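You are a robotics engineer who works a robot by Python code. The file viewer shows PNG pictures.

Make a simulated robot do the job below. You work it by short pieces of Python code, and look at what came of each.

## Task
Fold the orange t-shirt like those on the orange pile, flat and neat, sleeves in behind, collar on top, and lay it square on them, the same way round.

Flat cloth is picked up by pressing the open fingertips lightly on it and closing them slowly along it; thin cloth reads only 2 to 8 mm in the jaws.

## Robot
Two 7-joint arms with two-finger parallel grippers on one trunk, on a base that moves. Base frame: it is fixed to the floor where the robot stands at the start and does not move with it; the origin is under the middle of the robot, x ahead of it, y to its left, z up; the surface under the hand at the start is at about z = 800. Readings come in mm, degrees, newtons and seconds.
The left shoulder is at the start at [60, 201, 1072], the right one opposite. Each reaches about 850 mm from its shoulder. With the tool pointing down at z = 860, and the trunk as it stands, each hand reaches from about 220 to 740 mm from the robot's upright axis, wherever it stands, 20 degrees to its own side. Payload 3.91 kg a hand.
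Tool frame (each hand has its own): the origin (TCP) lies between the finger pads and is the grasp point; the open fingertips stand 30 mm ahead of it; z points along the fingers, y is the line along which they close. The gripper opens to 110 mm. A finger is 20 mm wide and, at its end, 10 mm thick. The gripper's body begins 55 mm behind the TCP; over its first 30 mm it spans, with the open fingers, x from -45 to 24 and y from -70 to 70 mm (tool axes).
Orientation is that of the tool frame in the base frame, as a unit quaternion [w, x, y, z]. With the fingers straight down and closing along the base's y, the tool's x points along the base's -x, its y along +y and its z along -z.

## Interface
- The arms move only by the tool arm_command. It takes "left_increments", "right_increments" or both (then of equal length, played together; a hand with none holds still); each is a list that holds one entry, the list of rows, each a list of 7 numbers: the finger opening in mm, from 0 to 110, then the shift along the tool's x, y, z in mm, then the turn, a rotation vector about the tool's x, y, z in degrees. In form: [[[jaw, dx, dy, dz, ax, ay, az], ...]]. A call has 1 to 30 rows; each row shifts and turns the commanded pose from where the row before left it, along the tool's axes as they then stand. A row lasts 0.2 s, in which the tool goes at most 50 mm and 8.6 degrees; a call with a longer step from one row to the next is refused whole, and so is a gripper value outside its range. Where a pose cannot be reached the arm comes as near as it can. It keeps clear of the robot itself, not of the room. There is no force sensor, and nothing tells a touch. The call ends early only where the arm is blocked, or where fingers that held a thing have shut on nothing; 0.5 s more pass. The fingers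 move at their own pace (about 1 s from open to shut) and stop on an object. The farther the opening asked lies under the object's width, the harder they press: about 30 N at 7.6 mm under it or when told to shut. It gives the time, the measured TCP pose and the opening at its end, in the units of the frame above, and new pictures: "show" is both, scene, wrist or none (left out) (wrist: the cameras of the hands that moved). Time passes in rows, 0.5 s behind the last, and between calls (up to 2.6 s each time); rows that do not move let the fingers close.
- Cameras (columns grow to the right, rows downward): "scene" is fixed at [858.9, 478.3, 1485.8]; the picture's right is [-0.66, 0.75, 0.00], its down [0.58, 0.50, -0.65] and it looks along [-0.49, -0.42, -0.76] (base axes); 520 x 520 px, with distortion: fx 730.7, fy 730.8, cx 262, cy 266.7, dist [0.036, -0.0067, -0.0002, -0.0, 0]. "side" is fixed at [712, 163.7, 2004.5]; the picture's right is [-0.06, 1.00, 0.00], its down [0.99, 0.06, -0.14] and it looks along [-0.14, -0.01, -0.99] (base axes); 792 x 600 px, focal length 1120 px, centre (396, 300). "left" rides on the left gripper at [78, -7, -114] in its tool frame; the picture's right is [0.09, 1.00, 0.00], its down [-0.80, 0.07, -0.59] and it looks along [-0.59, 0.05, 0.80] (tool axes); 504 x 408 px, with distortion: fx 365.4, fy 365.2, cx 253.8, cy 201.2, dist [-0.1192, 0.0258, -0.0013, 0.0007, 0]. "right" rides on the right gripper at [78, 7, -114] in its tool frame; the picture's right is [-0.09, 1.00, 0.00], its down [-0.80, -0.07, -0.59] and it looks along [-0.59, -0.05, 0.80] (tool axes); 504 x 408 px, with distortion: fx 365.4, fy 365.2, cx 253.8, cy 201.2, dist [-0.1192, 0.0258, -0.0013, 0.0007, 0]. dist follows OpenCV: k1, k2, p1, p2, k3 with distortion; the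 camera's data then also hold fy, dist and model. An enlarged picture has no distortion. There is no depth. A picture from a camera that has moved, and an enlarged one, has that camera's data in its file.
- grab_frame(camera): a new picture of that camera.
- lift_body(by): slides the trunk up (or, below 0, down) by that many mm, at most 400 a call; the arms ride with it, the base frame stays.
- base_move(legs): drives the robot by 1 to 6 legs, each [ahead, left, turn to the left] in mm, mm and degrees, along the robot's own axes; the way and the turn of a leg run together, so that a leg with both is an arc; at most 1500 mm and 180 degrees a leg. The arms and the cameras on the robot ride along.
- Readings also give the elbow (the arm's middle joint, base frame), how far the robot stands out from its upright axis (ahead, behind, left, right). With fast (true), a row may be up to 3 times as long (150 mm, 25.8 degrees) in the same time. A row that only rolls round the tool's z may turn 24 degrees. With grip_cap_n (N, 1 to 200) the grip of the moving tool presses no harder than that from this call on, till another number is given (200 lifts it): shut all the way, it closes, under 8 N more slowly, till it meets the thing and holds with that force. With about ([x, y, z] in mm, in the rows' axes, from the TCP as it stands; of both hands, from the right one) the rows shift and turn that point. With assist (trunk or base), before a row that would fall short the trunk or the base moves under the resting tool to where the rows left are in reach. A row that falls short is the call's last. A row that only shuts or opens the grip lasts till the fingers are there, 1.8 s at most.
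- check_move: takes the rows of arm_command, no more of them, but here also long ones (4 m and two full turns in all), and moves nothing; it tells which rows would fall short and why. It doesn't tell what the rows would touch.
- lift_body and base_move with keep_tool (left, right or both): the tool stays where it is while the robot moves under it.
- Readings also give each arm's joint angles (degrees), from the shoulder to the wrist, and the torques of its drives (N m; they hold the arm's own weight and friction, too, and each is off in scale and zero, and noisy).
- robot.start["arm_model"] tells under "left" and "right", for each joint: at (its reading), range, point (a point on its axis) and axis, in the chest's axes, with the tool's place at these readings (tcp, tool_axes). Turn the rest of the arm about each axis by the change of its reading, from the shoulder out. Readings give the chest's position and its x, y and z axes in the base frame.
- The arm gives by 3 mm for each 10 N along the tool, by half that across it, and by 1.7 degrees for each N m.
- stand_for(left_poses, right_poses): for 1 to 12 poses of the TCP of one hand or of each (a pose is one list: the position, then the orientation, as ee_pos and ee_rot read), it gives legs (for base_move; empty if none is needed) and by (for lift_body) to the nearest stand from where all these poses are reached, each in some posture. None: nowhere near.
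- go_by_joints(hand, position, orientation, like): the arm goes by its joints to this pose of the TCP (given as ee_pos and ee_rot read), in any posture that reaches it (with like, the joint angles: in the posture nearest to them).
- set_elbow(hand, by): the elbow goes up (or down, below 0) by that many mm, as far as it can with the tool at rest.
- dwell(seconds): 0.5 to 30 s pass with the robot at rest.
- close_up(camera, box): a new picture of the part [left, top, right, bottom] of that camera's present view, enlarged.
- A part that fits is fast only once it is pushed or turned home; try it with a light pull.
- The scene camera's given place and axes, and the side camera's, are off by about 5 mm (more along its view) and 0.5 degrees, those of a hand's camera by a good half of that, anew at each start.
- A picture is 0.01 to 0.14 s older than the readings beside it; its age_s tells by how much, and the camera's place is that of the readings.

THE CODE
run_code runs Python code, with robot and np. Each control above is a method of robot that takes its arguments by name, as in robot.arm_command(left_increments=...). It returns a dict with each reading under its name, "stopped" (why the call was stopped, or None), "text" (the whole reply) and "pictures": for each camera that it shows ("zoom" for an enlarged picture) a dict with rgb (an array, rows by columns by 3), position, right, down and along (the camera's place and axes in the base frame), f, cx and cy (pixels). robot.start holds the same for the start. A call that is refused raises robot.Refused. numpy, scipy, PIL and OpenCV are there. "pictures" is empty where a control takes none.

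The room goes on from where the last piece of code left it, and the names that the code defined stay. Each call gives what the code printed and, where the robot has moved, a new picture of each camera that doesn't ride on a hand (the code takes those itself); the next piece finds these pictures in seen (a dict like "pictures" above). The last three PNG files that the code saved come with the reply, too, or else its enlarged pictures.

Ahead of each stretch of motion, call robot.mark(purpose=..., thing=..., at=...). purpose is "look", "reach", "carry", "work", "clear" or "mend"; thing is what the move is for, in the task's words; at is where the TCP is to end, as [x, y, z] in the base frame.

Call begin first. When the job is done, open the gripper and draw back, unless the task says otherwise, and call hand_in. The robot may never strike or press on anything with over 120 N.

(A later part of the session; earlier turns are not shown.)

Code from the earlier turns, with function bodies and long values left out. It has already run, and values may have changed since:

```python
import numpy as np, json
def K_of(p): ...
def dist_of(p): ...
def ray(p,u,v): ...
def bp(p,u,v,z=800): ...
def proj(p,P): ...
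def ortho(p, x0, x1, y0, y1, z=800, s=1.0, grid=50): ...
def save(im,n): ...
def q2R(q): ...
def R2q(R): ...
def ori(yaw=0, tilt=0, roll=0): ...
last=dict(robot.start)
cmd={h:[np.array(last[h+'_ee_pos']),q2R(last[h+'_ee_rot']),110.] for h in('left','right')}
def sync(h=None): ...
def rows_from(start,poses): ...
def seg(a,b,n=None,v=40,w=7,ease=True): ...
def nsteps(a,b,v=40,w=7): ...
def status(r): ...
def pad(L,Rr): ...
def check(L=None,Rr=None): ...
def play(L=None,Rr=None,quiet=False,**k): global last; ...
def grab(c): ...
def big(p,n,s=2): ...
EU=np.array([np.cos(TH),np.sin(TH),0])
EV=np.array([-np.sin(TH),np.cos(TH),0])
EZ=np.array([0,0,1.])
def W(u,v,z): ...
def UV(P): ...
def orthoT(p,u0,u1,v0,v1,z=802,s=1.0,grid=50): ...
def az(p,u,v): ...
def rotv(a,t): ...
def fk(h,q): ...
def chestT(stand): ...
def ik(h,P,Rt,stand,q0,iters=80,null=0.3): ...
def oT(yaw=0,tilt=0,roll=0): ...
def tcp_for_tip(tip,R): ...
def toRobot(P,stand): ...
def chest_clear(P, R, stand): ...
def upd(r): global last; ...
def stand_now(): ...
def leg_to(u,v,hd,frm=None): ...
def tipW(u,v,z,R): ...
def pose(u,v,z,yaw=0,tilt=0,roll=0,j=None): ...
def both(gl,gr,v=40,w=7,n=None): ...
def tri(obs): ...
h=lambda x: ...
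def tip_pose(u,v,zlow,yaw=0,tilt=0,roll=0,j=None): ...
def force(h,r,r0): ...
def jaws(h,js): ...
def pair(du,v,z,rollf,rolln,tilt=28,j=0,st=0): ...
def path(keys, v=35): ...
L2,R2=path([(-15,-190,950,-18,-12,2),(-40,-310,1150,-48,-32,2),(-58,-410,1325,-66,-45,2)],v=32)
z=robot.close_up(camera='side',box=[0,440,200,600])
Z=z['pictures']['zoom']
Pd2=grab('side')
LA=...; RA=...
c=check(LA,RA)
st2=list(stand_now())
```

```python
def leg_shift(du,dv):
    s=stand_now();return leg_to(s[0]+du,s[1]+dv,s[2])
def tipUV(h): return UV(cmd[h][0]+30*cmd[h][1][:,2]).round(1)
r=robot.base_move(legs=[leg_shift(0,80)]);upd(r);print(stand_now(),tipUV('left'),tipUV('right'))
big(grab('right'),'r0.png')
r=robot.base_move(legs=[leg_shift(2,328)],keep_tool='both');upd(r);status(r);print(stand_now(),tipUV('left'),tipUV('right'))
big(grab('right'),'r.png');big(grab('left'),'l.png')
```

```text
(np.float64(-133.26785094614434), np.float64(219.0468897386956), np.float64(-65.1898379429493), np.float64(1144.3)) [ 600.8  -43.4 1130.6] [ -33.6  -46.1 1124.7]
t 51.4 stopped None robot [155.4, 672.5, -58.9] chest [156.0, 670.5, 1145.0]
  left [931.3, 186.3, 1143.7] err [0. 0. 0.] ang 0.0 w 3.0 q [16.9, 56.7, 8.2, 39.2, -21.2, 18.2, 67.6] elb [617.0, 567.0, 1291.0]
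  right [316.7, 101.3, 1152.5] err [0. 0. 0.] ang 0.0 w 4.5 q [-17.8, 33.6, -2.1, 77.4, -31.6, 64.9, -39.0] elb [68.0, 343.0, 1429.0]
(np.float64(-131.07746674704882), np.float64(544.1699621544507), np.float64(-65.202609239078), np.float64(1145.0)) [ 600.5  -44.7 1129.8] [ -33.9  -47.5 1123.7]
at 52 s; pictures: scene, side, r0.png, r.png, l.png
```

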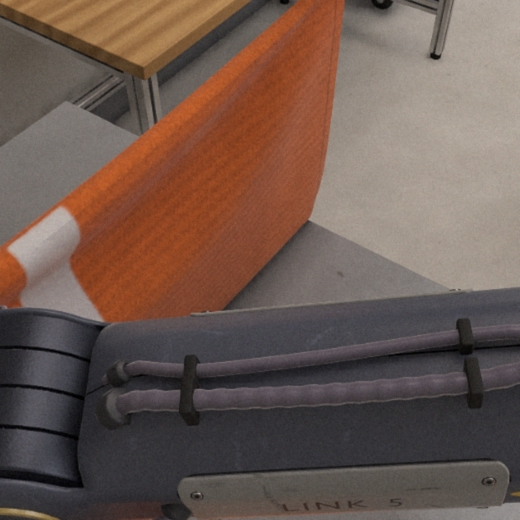

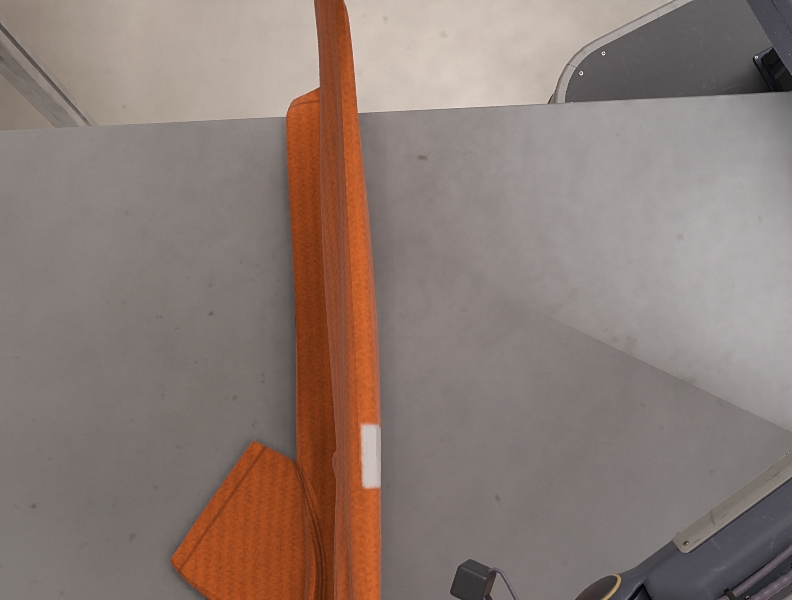

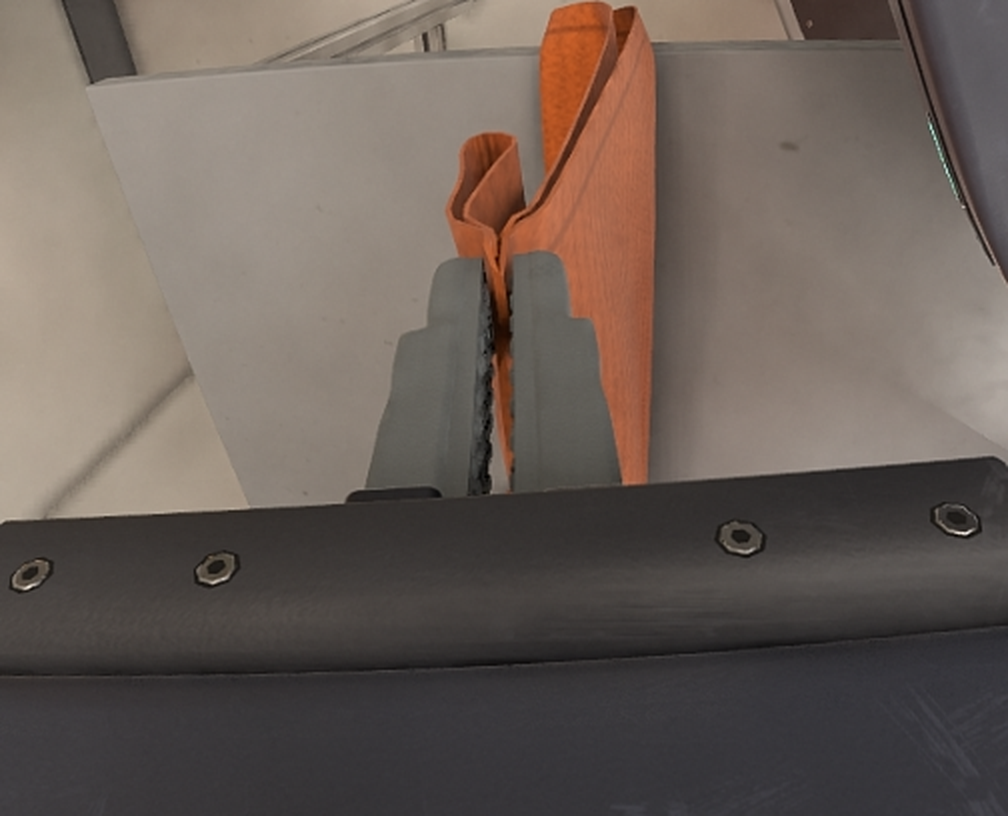

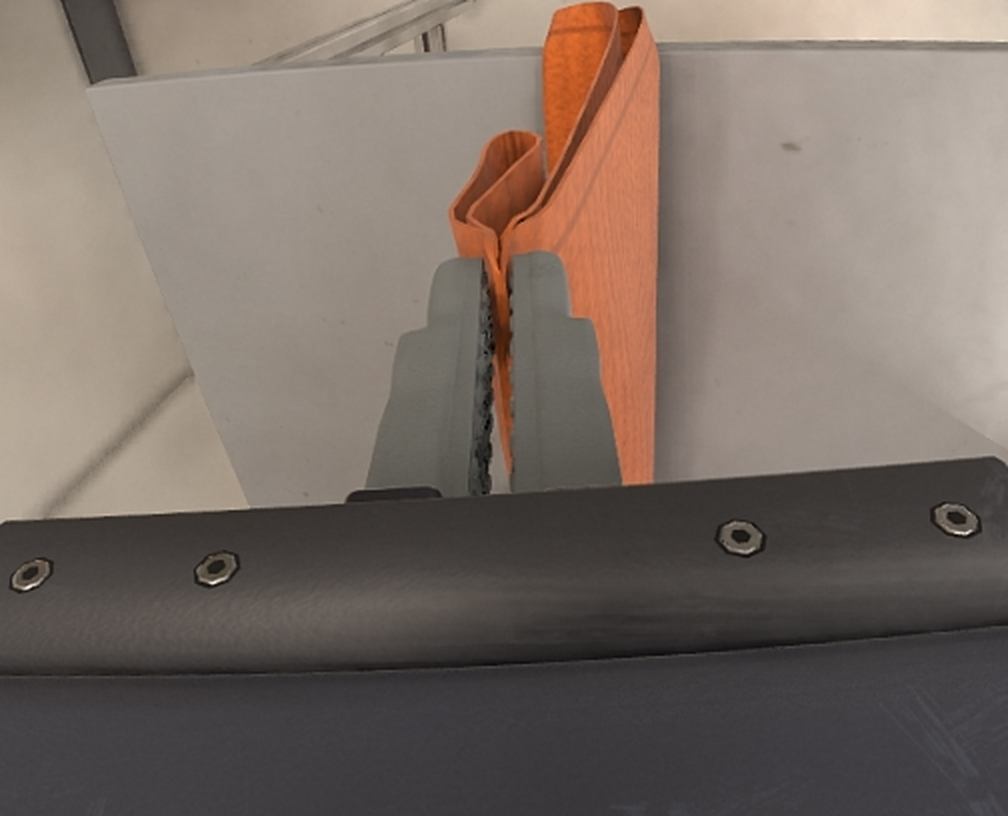

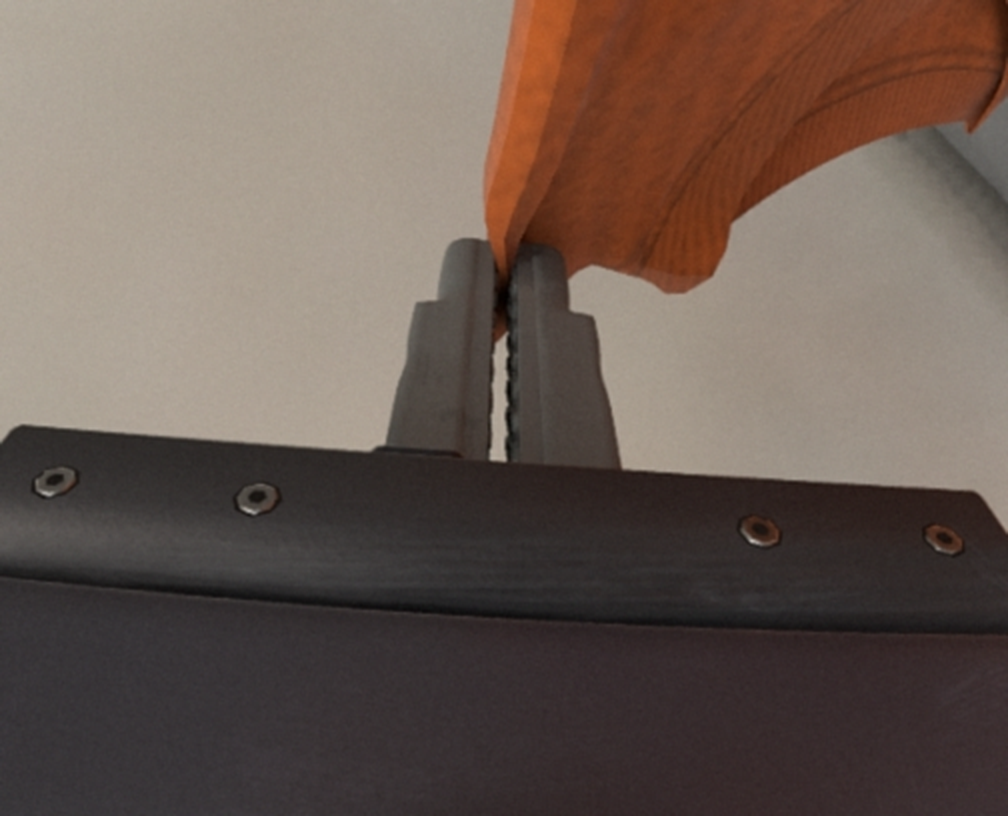

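```python
LC,RC=path([(-55,-46,1125,-58,-16,2),(-56,60,1030,-48,-15,2),(-57,200,885,-32,-10,2),(-57,266,816,-24,-6,1)],v=28)
c=check(LC,RC);print(chest_clear(RC[-1][0],RC[-1][1],stand_now()))
if 'every row is in reach' in c['text']:
    r=play(LC,RC)
    PR5=grab('right');PL5=grab('left');big(PR5,'r.png');big(PL5,'l.png')
```

```text
every row is in reach
47.694701053333375
t 56.5 stopped None robot [155.4, 672.4, -58.9] chest [156.2, 671.7, 1145.0]
  left [896.7, 484.7, 844.9] err [-0.2  0.4  0. ] ang 0.2 w 2.9 q [30.8, 54.8, -13.7, 83.0, -24.9, -5.7, 57.1] elb [650.0, 625.0, 1280.0]
  right [281.8, 406.3, 846.1] err [ 0.  -0.4  0.3] ang 0.2 w 4.5 q [-54.0, 65.8, -21.1, 126.2, -49.3, 1.6, 26.3] elb [266.0, 459.0, 1361.0]
at 57 s; pictures: scene, side, r.png, l.png
```

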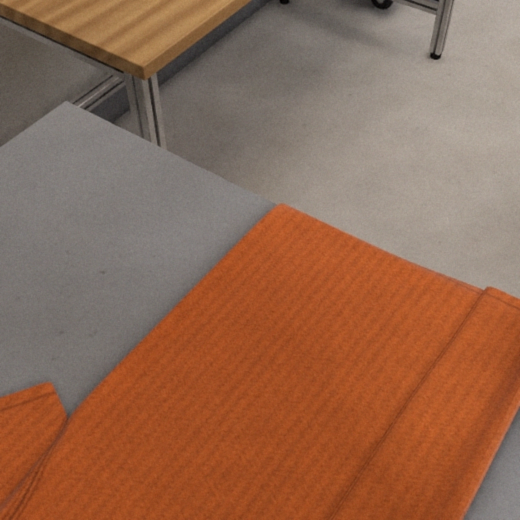

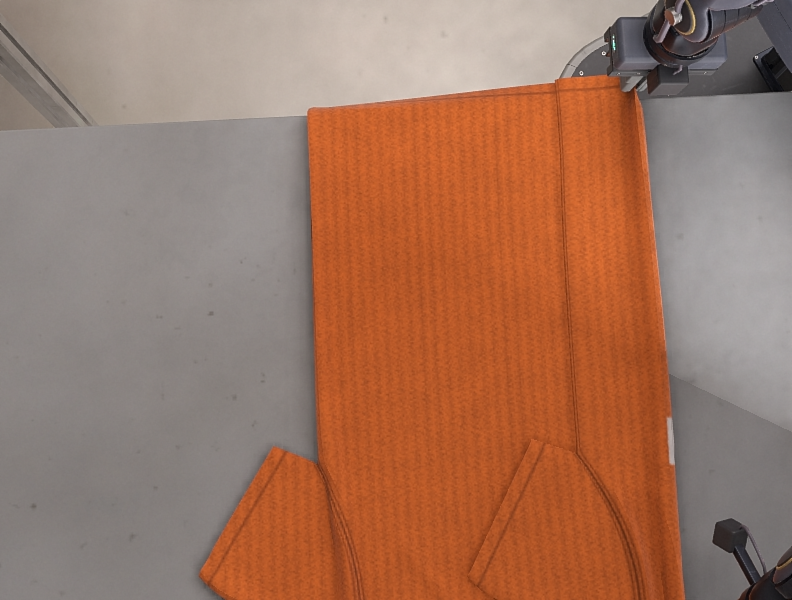

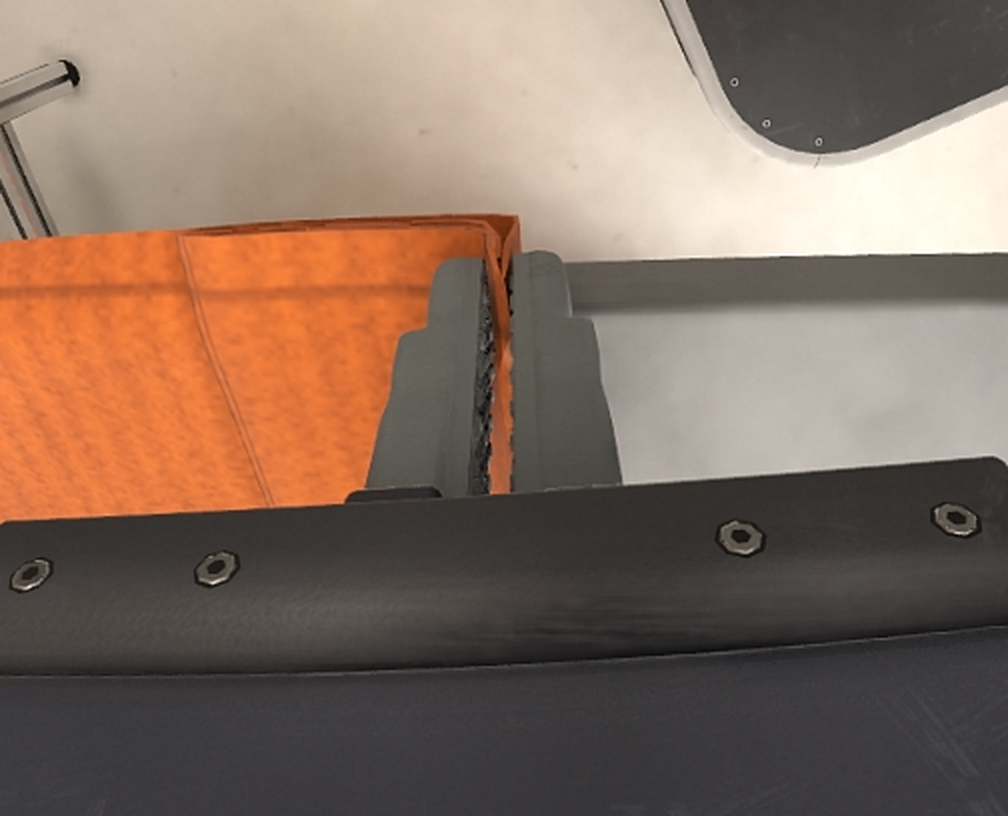

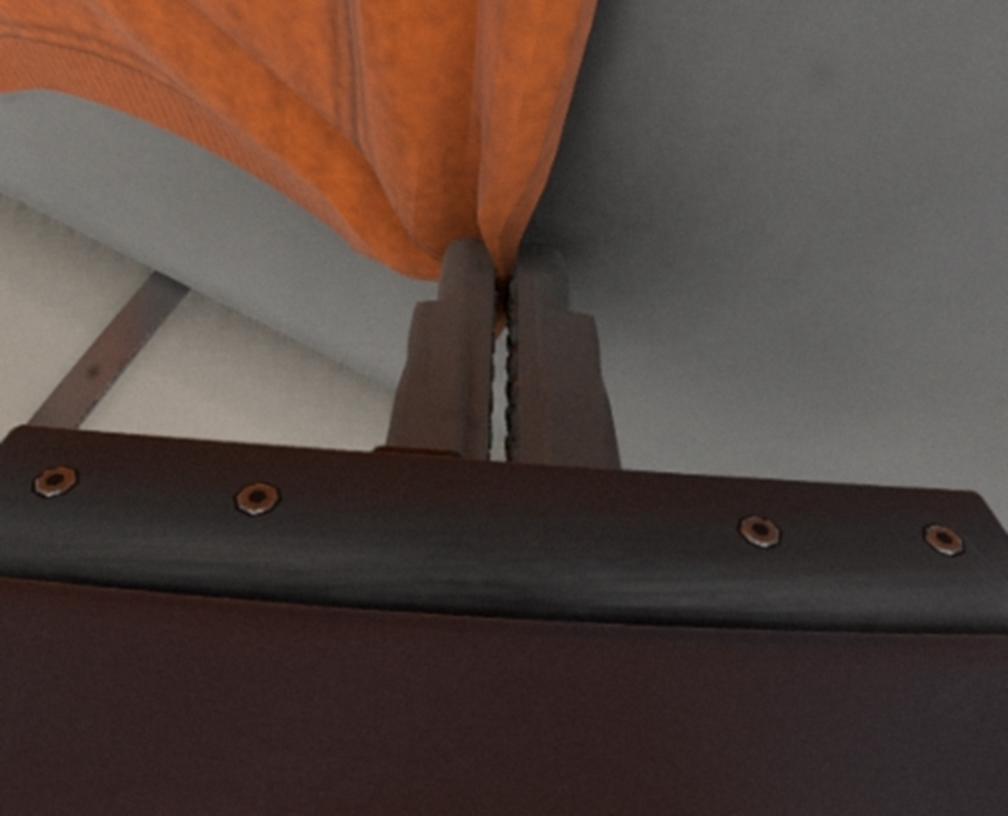

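```python
robot.mark(purpose='clear',thing='orange t-shirt',at=W(480,200,1000).round().tolist())
def shift(h,du=0,dv=0,dz=0,j=None,frm=None):
    p,R,jj=frm or cmd[h];return (p+du*EU+dv*EV+dz*EZ,R,jj if j is None else j)
L=[shift('left',0,1,0.5,14),shift('left',0,3,1,26),shift('left',0,6,2,30),shift('left',0,8,5,30),shift('left',-3,12,18,30),shift('left',-8,16,42,30)]
Rr=[shift('right',0,0.5,0.5,14),shift('right',0,1,1,26),shift('right',0,2,2,30),shift('right',0,3,5,30),shift('right',0,3,18,30),shift('right',0,2,42,30)]
gl=pose(470,150,1020,0,25,-10,50);gr=pose(-10,160,960,0,0,0,50)
n=9;L+=seg(L[-1],gl,n);Rr+=seg(Rr[-1],gr,n)
c=check(L,Rr)
if 'every row is in reach' in c['text']:
    r=play(L,Rr)
    PR6=grab('right');PL6=grab('left');Pd3=grab('side');big(PL6,'l.png');save(orthoT(Pd3,-100,560,-300,400,z=805,s=1.5),'a.png');save(orthoT(PL6,350,740,-300,400,z=805,s=1.5),'b.png')
```

```text
every row is in reach
t 60.7 stopped None robot [155.4, 672.4, -58.9] chest [155.5, 670.9, 1144.6]
  left [783.3, 348.1, 1046.3] err [-0.3  0.1 -0.5] ang 0.2 w 49.8 q [-11.0, 41.0, -30.7, 81.3, -23.8, 36.5, 72.0] elb [511.0, 564.0, 1399.0]
  right [319.1, 302.7, 989.4] err [ 0.6  0.8 -0.6] ang 0.3 w 49.7 q [-19.5, 39.4, 7.2, 109.5, -32.6, 45.3, -13.9] elb [97.0, 333.0, 1415.0]
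at 61 s; pictures: scene, side, l.png, a.png, b.png
```

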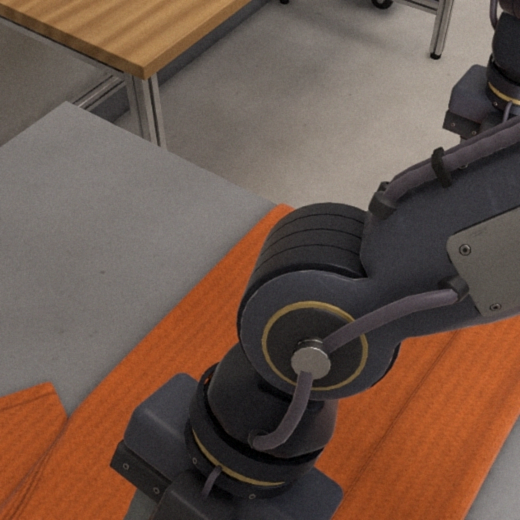

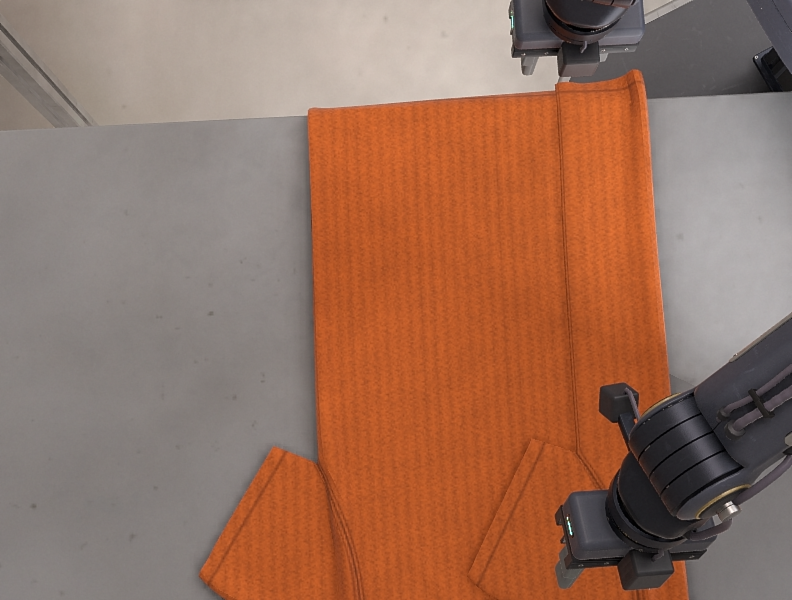

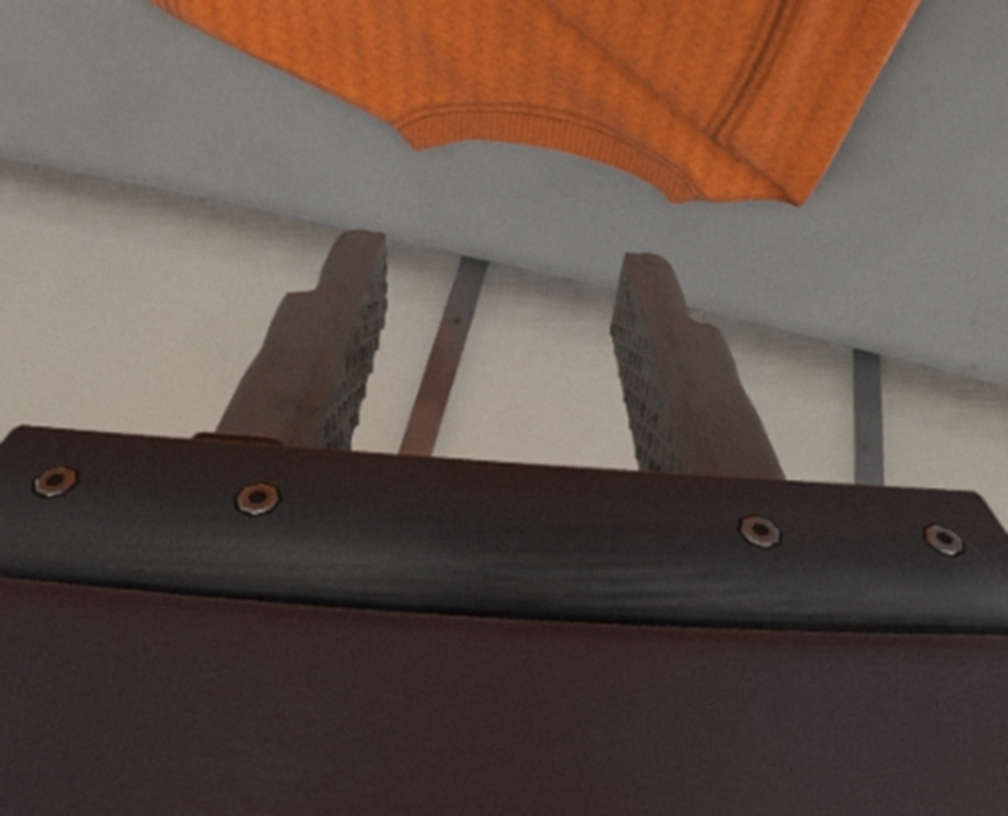

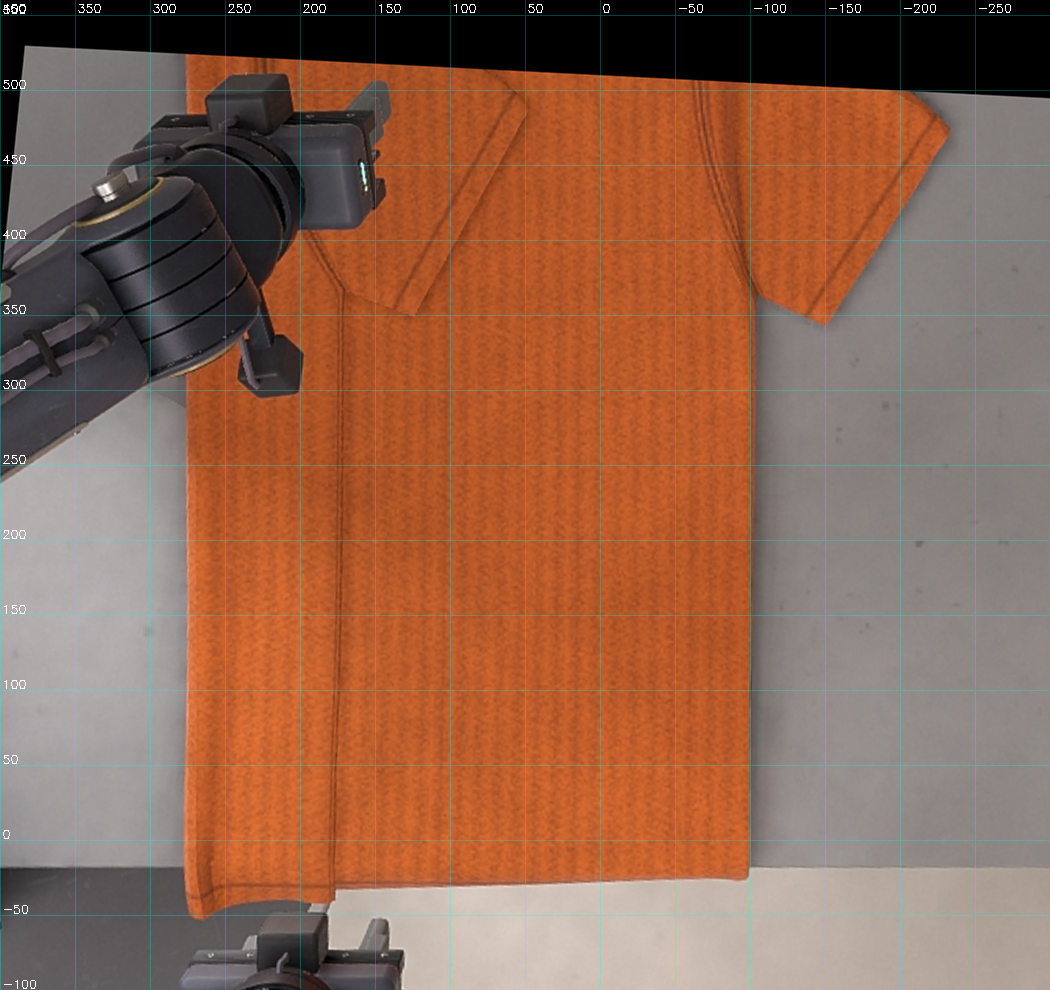

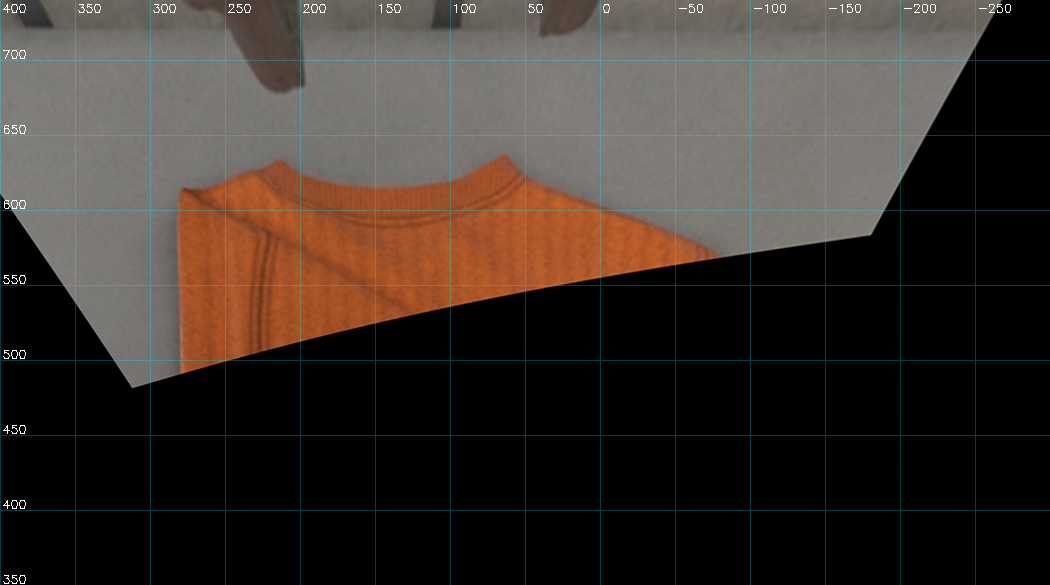

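```python
robot.mark(purpose='reach',thing='orange t-shirt, free side seam and sleeve cuff',at=W(422,-167,830).round().tolist())
r=robot.base_move(legs=[leg_shift(0,-182)]);upd(r);print(stand_now(),tipUV('left'),tipUV('right'))
PL7=grab('left')
YW=-32.7;D0=np.array([np.cos(np.radians(YW)),np.sin(np.radians(YW))]);N0=np.array([-D0[1],D0[0]])
cf=np.array([409,-188.])+25*N0+2.6*D0
gl=tip_pose(cf[0],cf[1],848,YW,15,0,36);gr=tip_pose(-3,-73,848,0,0,0,36)
L,Rr=both(gl,gr);c=check(L,Rr)
if 'every row is in reach' in c['text']:
    r=play(L,Rr)
    PR8=grab('right');PL8=grab('left')
    save(orthoT(PL7,350,700,-280,330,z=804,s=1.6),'c.png')
    save(orthoT(PL8,320,520,-270,-60,z=804,s=4,grid=20),'a.png');save(orthoT(PR8,-70,80,-160,60,z=804,s=4,grid=20),'b.png')
```

```text
(np.float64(-131.93214072755228), np.float64(361.46035777529653), np.float64(-65.27728912649476), np.float64(1144.6)) [ 468.6  -33.5 1019. ] [-10.6 -23.  958.9]
every row is in reach
t 64.8 stopped None robot [172.8, 491.3, -59.1] chest [175.3, 488.7, 1144.6]
  left [780.0, 27.3, 879.7] err [0.4 0.6 0.1] ang 0.2 w 35.8 q [2.9, 74.6, -10.9, 41.6, -21.1, 49.9, 37.6] elb [584.0, 289.0, 1224.0]
  right [350.9, 71.1, 878.4] err [-0.1 -0.   0.4] ang 0.1 w 35.8 q [-14.4, 56.9, 1.4, 100.5, -38.5, 34.2, -15.8] elb [175.0, 103.0, 1343.0]
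at 65 s; pictures: scene, side, c.png, a.png, b.png
```

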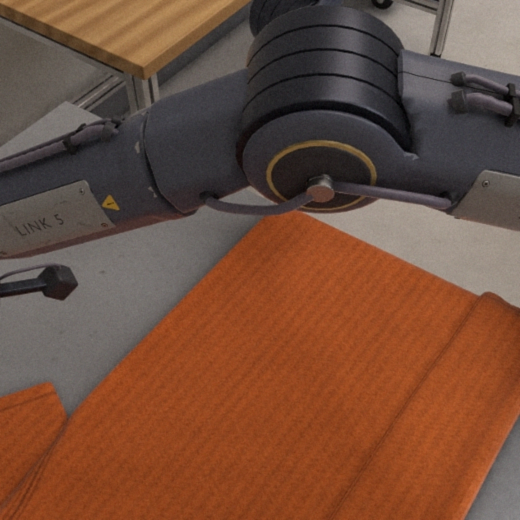

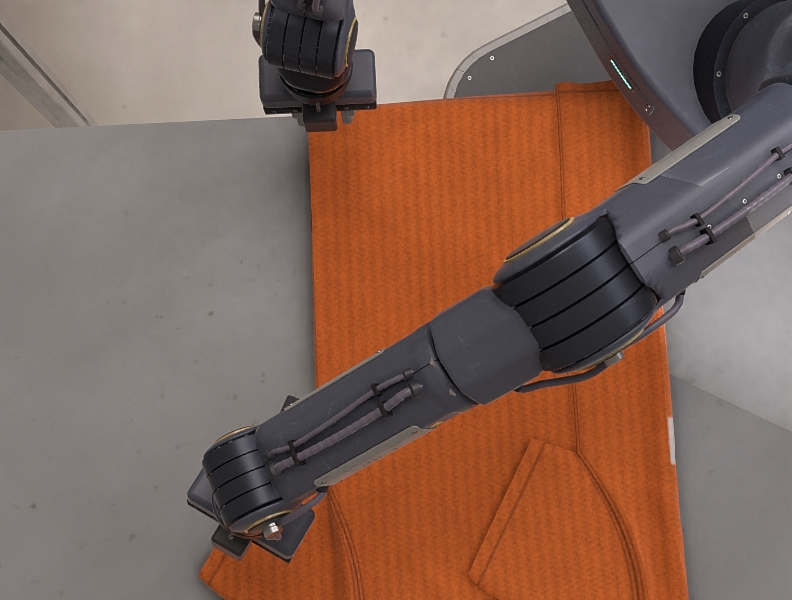

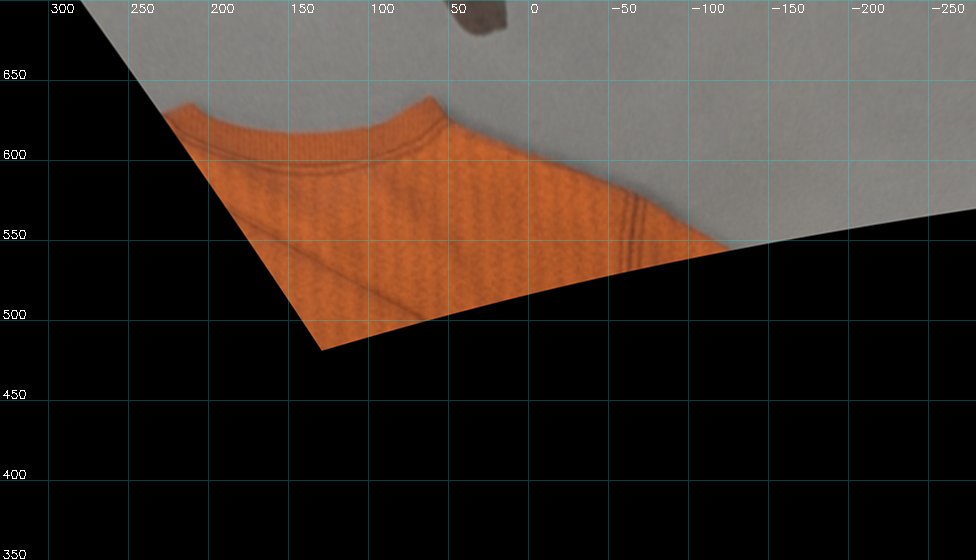

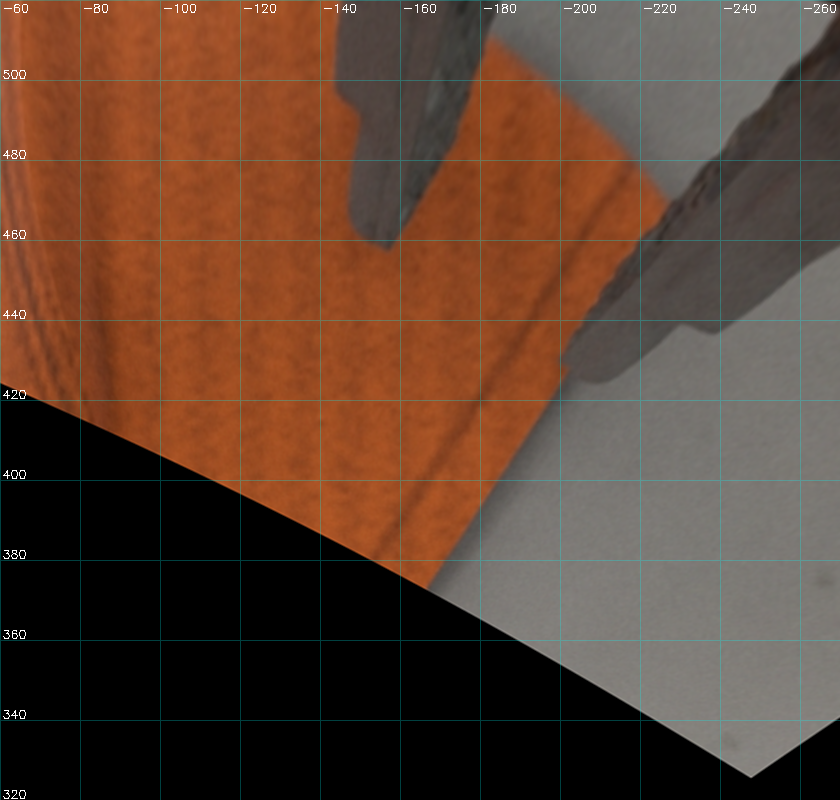

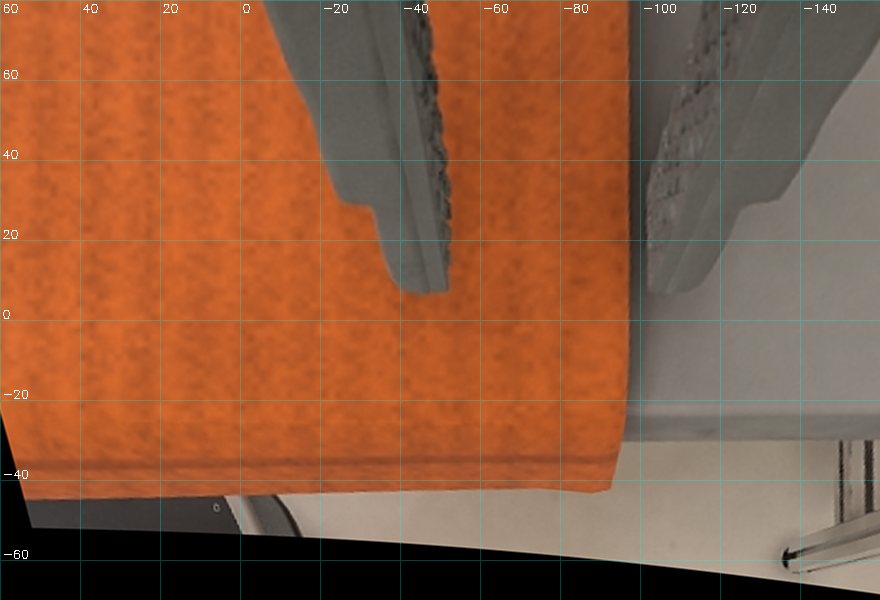

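```python
gl=tip_pose(cf[0],cf[1],800.5,YW,15,0,36);gr=tip_pose(-3,-70,800.5,0,0,0,36)
L=seg(cmd['left'],tip_pose(cf[0],cf[1],808,YW,15,0,36),3)+seg(tip_pose(cf[0],cf[1],808,YW,15,0,36),gl,2)
Rr=seg(cmd['right'],tip_pose(-3,-70,808,0,0,0,36),3)+seg(tip_pose(-3,-70,808,0,0,0,36),gr,2)
js=[32,28,24,20,16,12,6,0,0,0];mv=[0.3,2,4,6,8,10,12,14.5,15.3,15.5]
def closing(g,dirn,js,mv): return [shift(None,dirn[0]*m,dirn[1]*m,0,j,frm=g) for j,m in zip(js,mv)]
L+=[gl]+closing(gl,N0,js,mv);Rr+=[gr]+closing(gr,(0,1),js,mv)
r=play(L,Rr)
big(grab('right'),'r.png');big(grab('left'),'l.png')
```

```text
t 68.8 stopped None robot [172.8, 491.3, -59.1] chest [174.8, 489.1, 1144.6]
  left [786.9, 39.3, 835.2] err [ 0.4 -1.3  3.1] ang 0.3 w 6.8 q [5.6, 78.5, -10.9, 40.8, -20.9, 45.8, 36.6] elb [593.0, 289.0, 1197.0]
  right [349.5, 88.7, 832.7] err [ 0.5 -0.8  2.2] ang 0.3 w 4.0 q [-16.7, 63.4, -2.2, 100.9, -40.7, 27.0, -11.6] elb [206.0, 103.0, 1317.0]
at 69 s; pictures: scene, side, r.png, l.png
```

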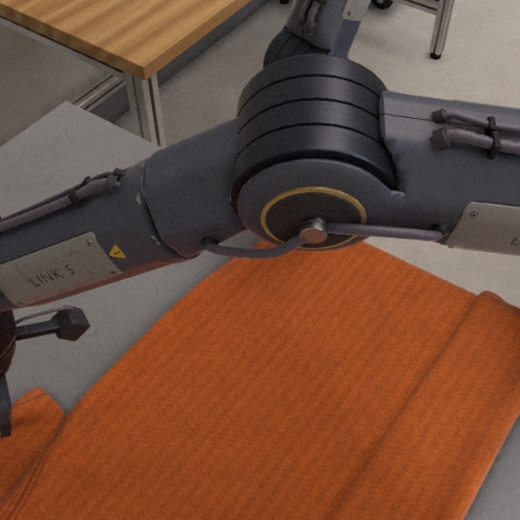

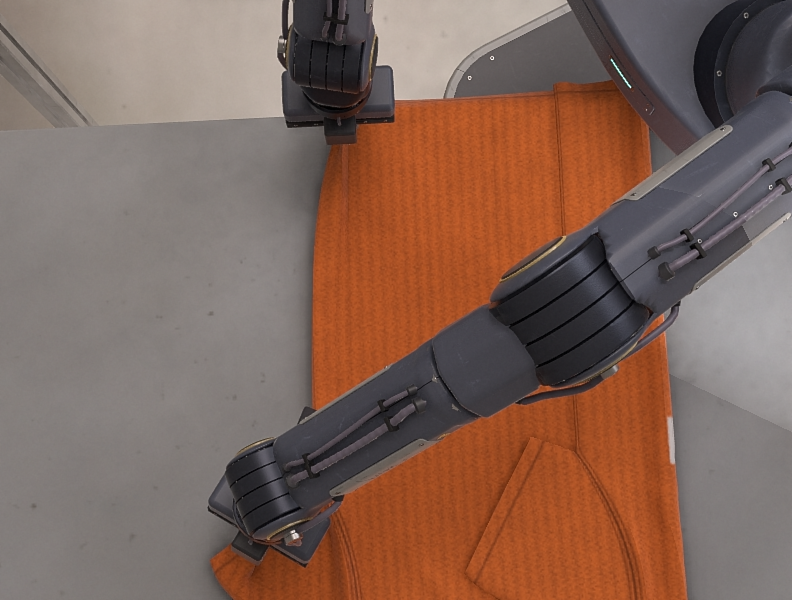

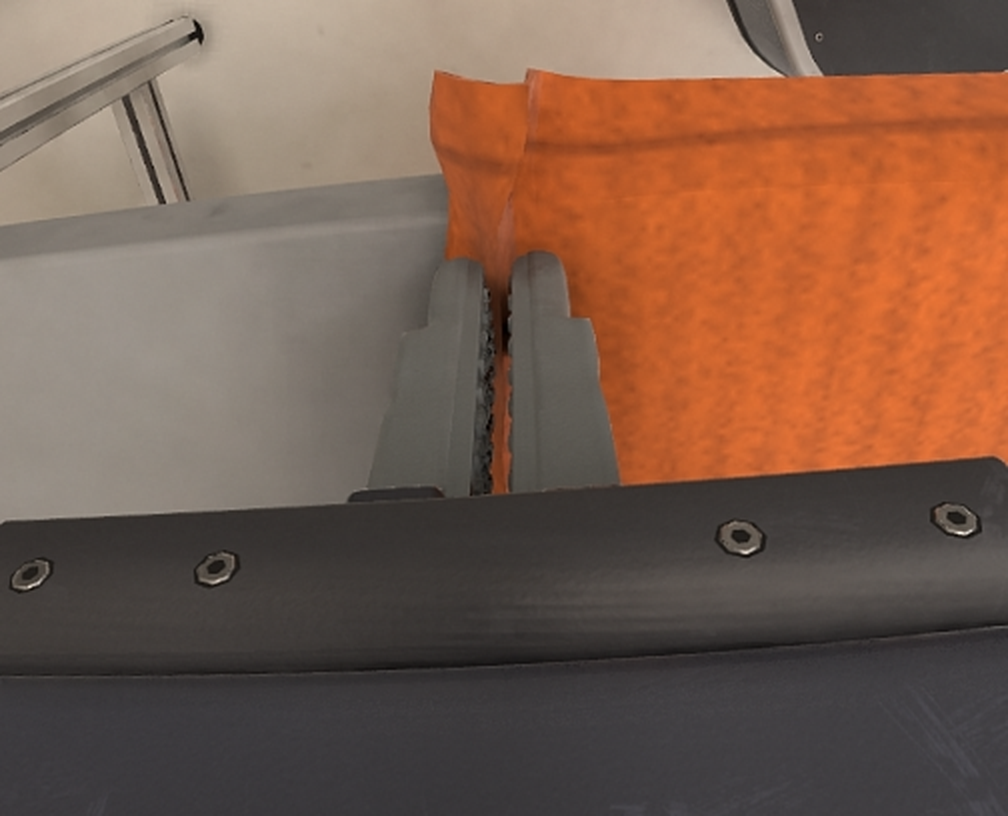

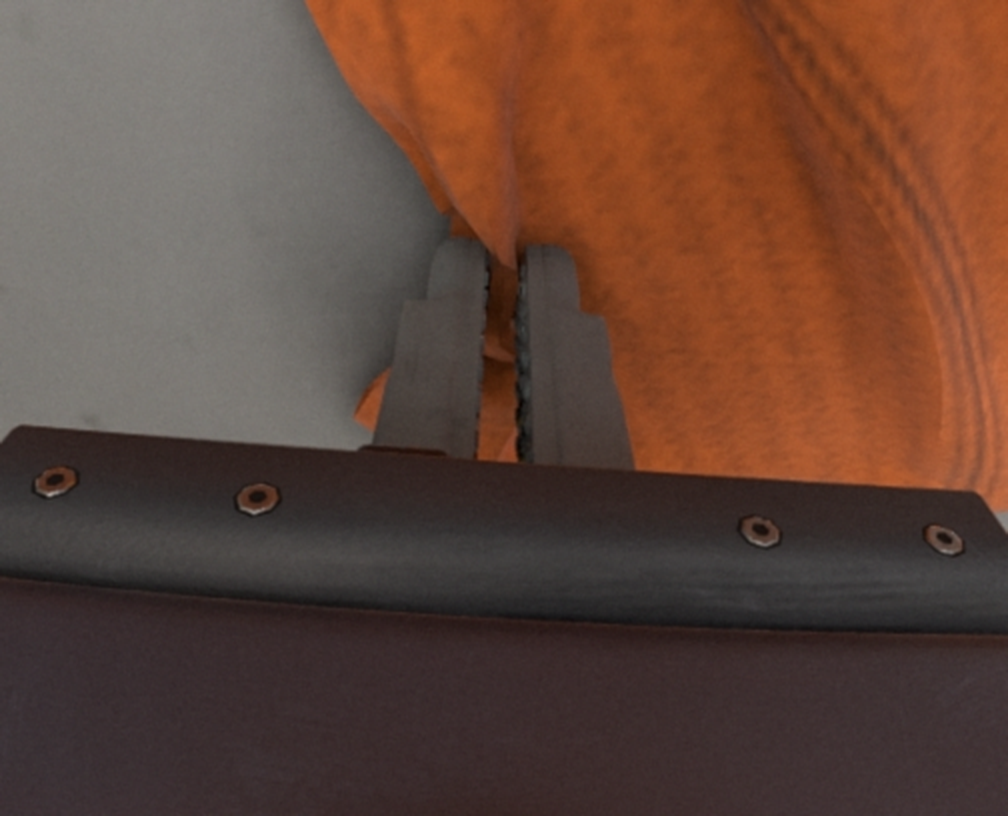

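```python
VF=-3.
def s2(th):
    t=np.radians(th);s=th/180;c=np.cos(t);sn=np.sin(t)
    rn=51.5+(44-51.5)*s;rf=152.4+(143-152.4)*s
    n=tip_pose(-3,VF-rn*c,800.5+48*sn**0.85+14*s**2,0,0,-30*s**1.5,0)
    yaw=np.degrees(np.arctan2(-.54*c,.842));tl=15+np.degrees(np.arcsin(.54*sn*.8))
    f=tip_pose(433,VF-rf*c,800.5+135*sn+22*s**2,yaw,tl,-28*s**1.5,0)
    return f,n
ths=[3,8,15,23,32,41,50,59,68,77,86,95,104];ths2=[112,121,130,139,148,156,164,170,175,178,179.9]
P=[s2(t) for t in ths+ths2];L=[p[0] for p in P];Rr=[p[1] for p in P]
rows=np.array(rows_from(cmd['left'],L));print(np.linalg.norm(rows[:,1:4],axis=1).max(),np.linalg.norm(rows[:,4:],axis=1).max(),chest_clear(Rr[-1][0],Rr[-1][1],stand_now()))
c=check(L,Rr)
if 'every row is in reach' in c['text']:
    robot.mark(purpose='work',thing='orange t-shirt: fold the second side and sleeve onto the back',at=L[-1][0].round().tolist())
    r=play(L[:len(ths)],Rr[:len(ths)])
    big(grab('right'),'r.png');big(grab('left'),'l.png')
```

```text
22.821807214088725 5.946316865890279 32.8735490190563
every row is in reach
t 71.9 stopped None robot [172.8, 491.3, -59.1] chest [174.9, 489.6, 1144.6]
  left [752.9, 224.2, 967.6] err [-0.1  0.6 -0. ] ang 0.1 w 3.1 q [-36.3, 64.3, -63.9, 104.2, -11.9, 9.7, 93.1] elb [401.0, 272.0, 1344.0]
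  right [341.3, 159.0, 881.8] err [-0.   0.2  0.6] ang 0.1 w 4.0 q [-49.1, 59.5, -20.6, 118.1, -45.8, 13.8, 15.3] elb [256.0, 249.0, 1382.0]
at 72 s; pictures: scene, side, r.png, l.png
```

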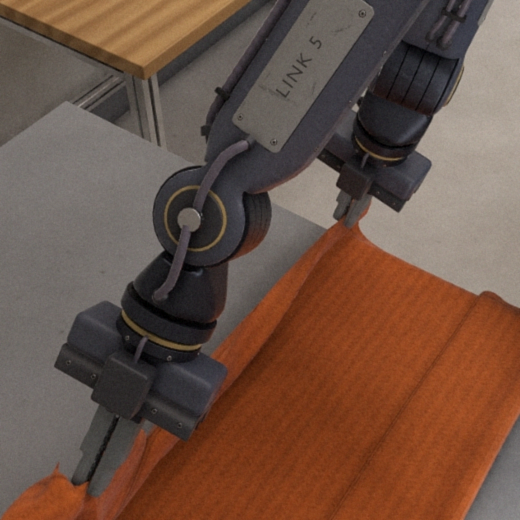

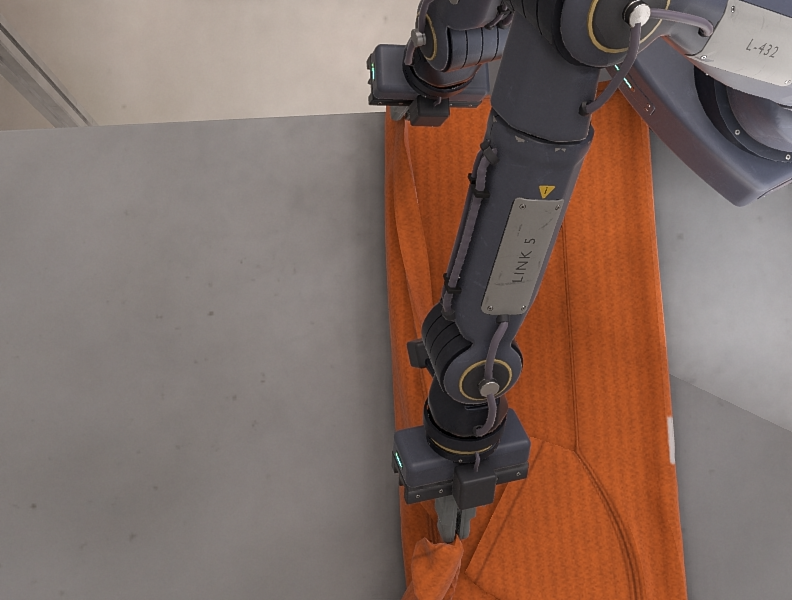

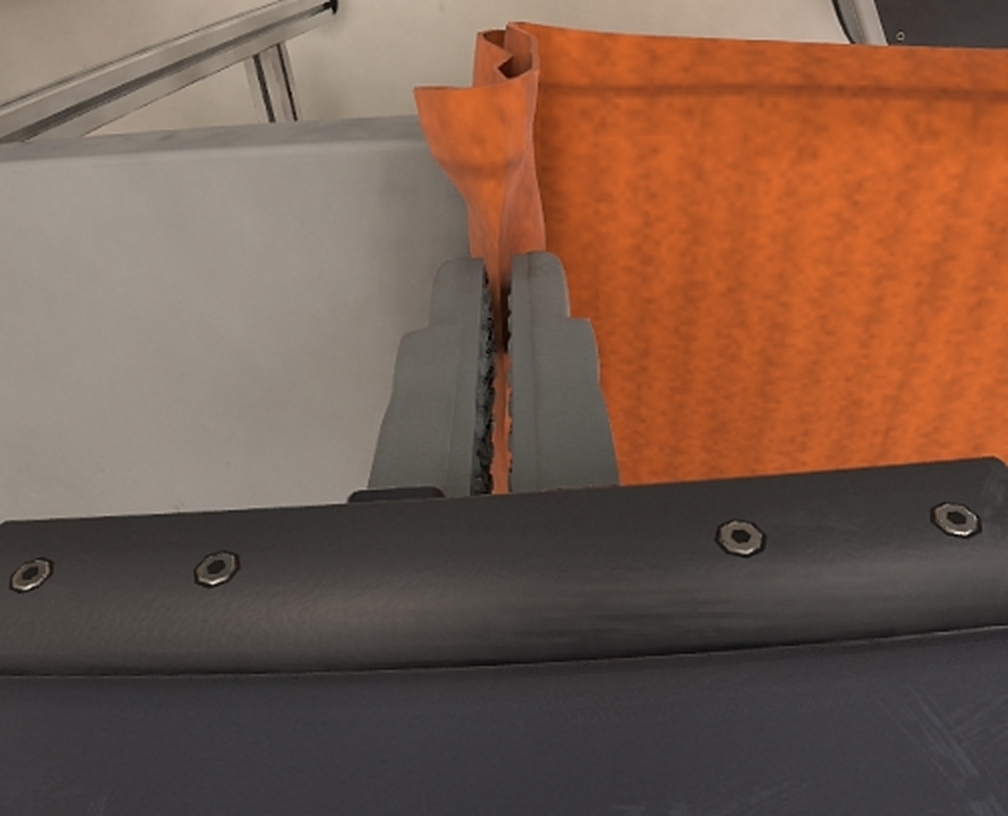

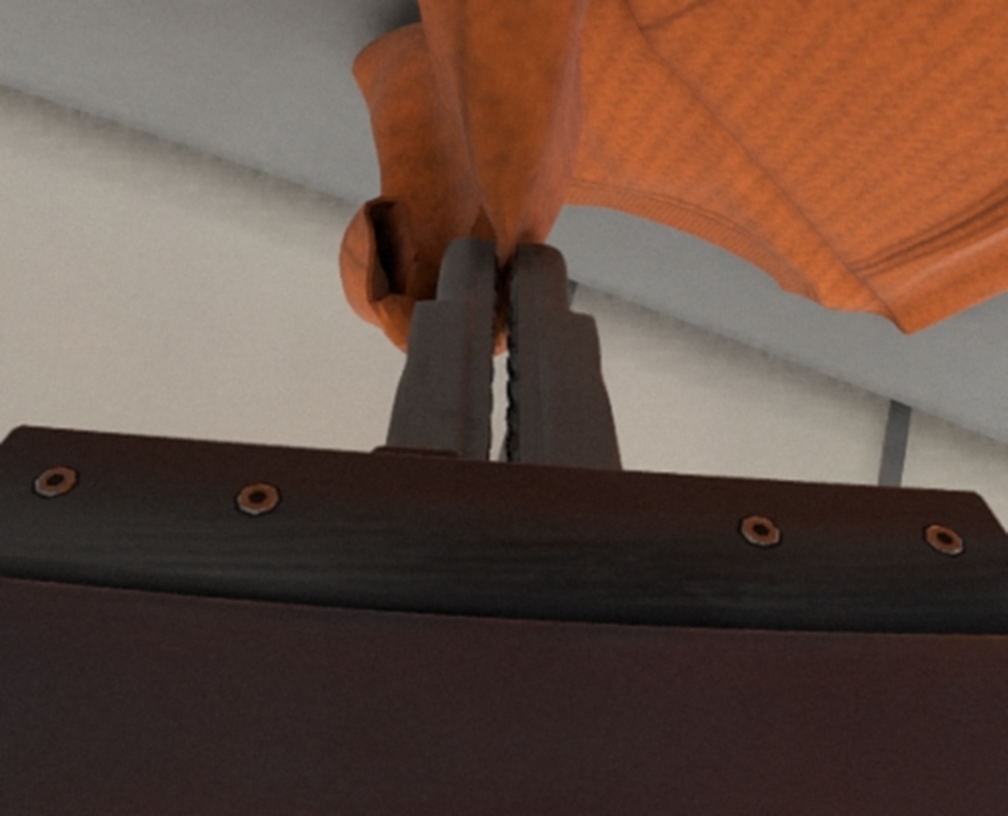

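```python
r=play(L[len(ths):],Rr[len(ths):])
big(grab('right'),'r.png');big(grab('left'),'l.png')
save(orthoT(grab('side'),-100,560,-100,350,z=808,s=1.5),'a.png')
```

```text
t 76.3 stopped None robot [172.8, 491.3, -59.1] chest [175.4, 490.6, 1144.8]
  left [746.3, 336.7, 850.7] err [-0.1  0.4  0.1] ang 0.2 w 3.1 q [-4.3, 57.8, -45.1, 117.6, -15.3, -25.0, 102.5] elb [559.0, 321.0, 1322.0]
  right [337.5, 199.7, 841.5] err [0.6 0.4 0.8] ang 0.1 w 3.9 q [-83.5, 84.8, -36.6, 121.1, -35.4, -1.0, 36.7] elb [311.0, 460.0, 1289.0]
at 76 s; pictures: scene, side, r.png, l.png, a.png
```

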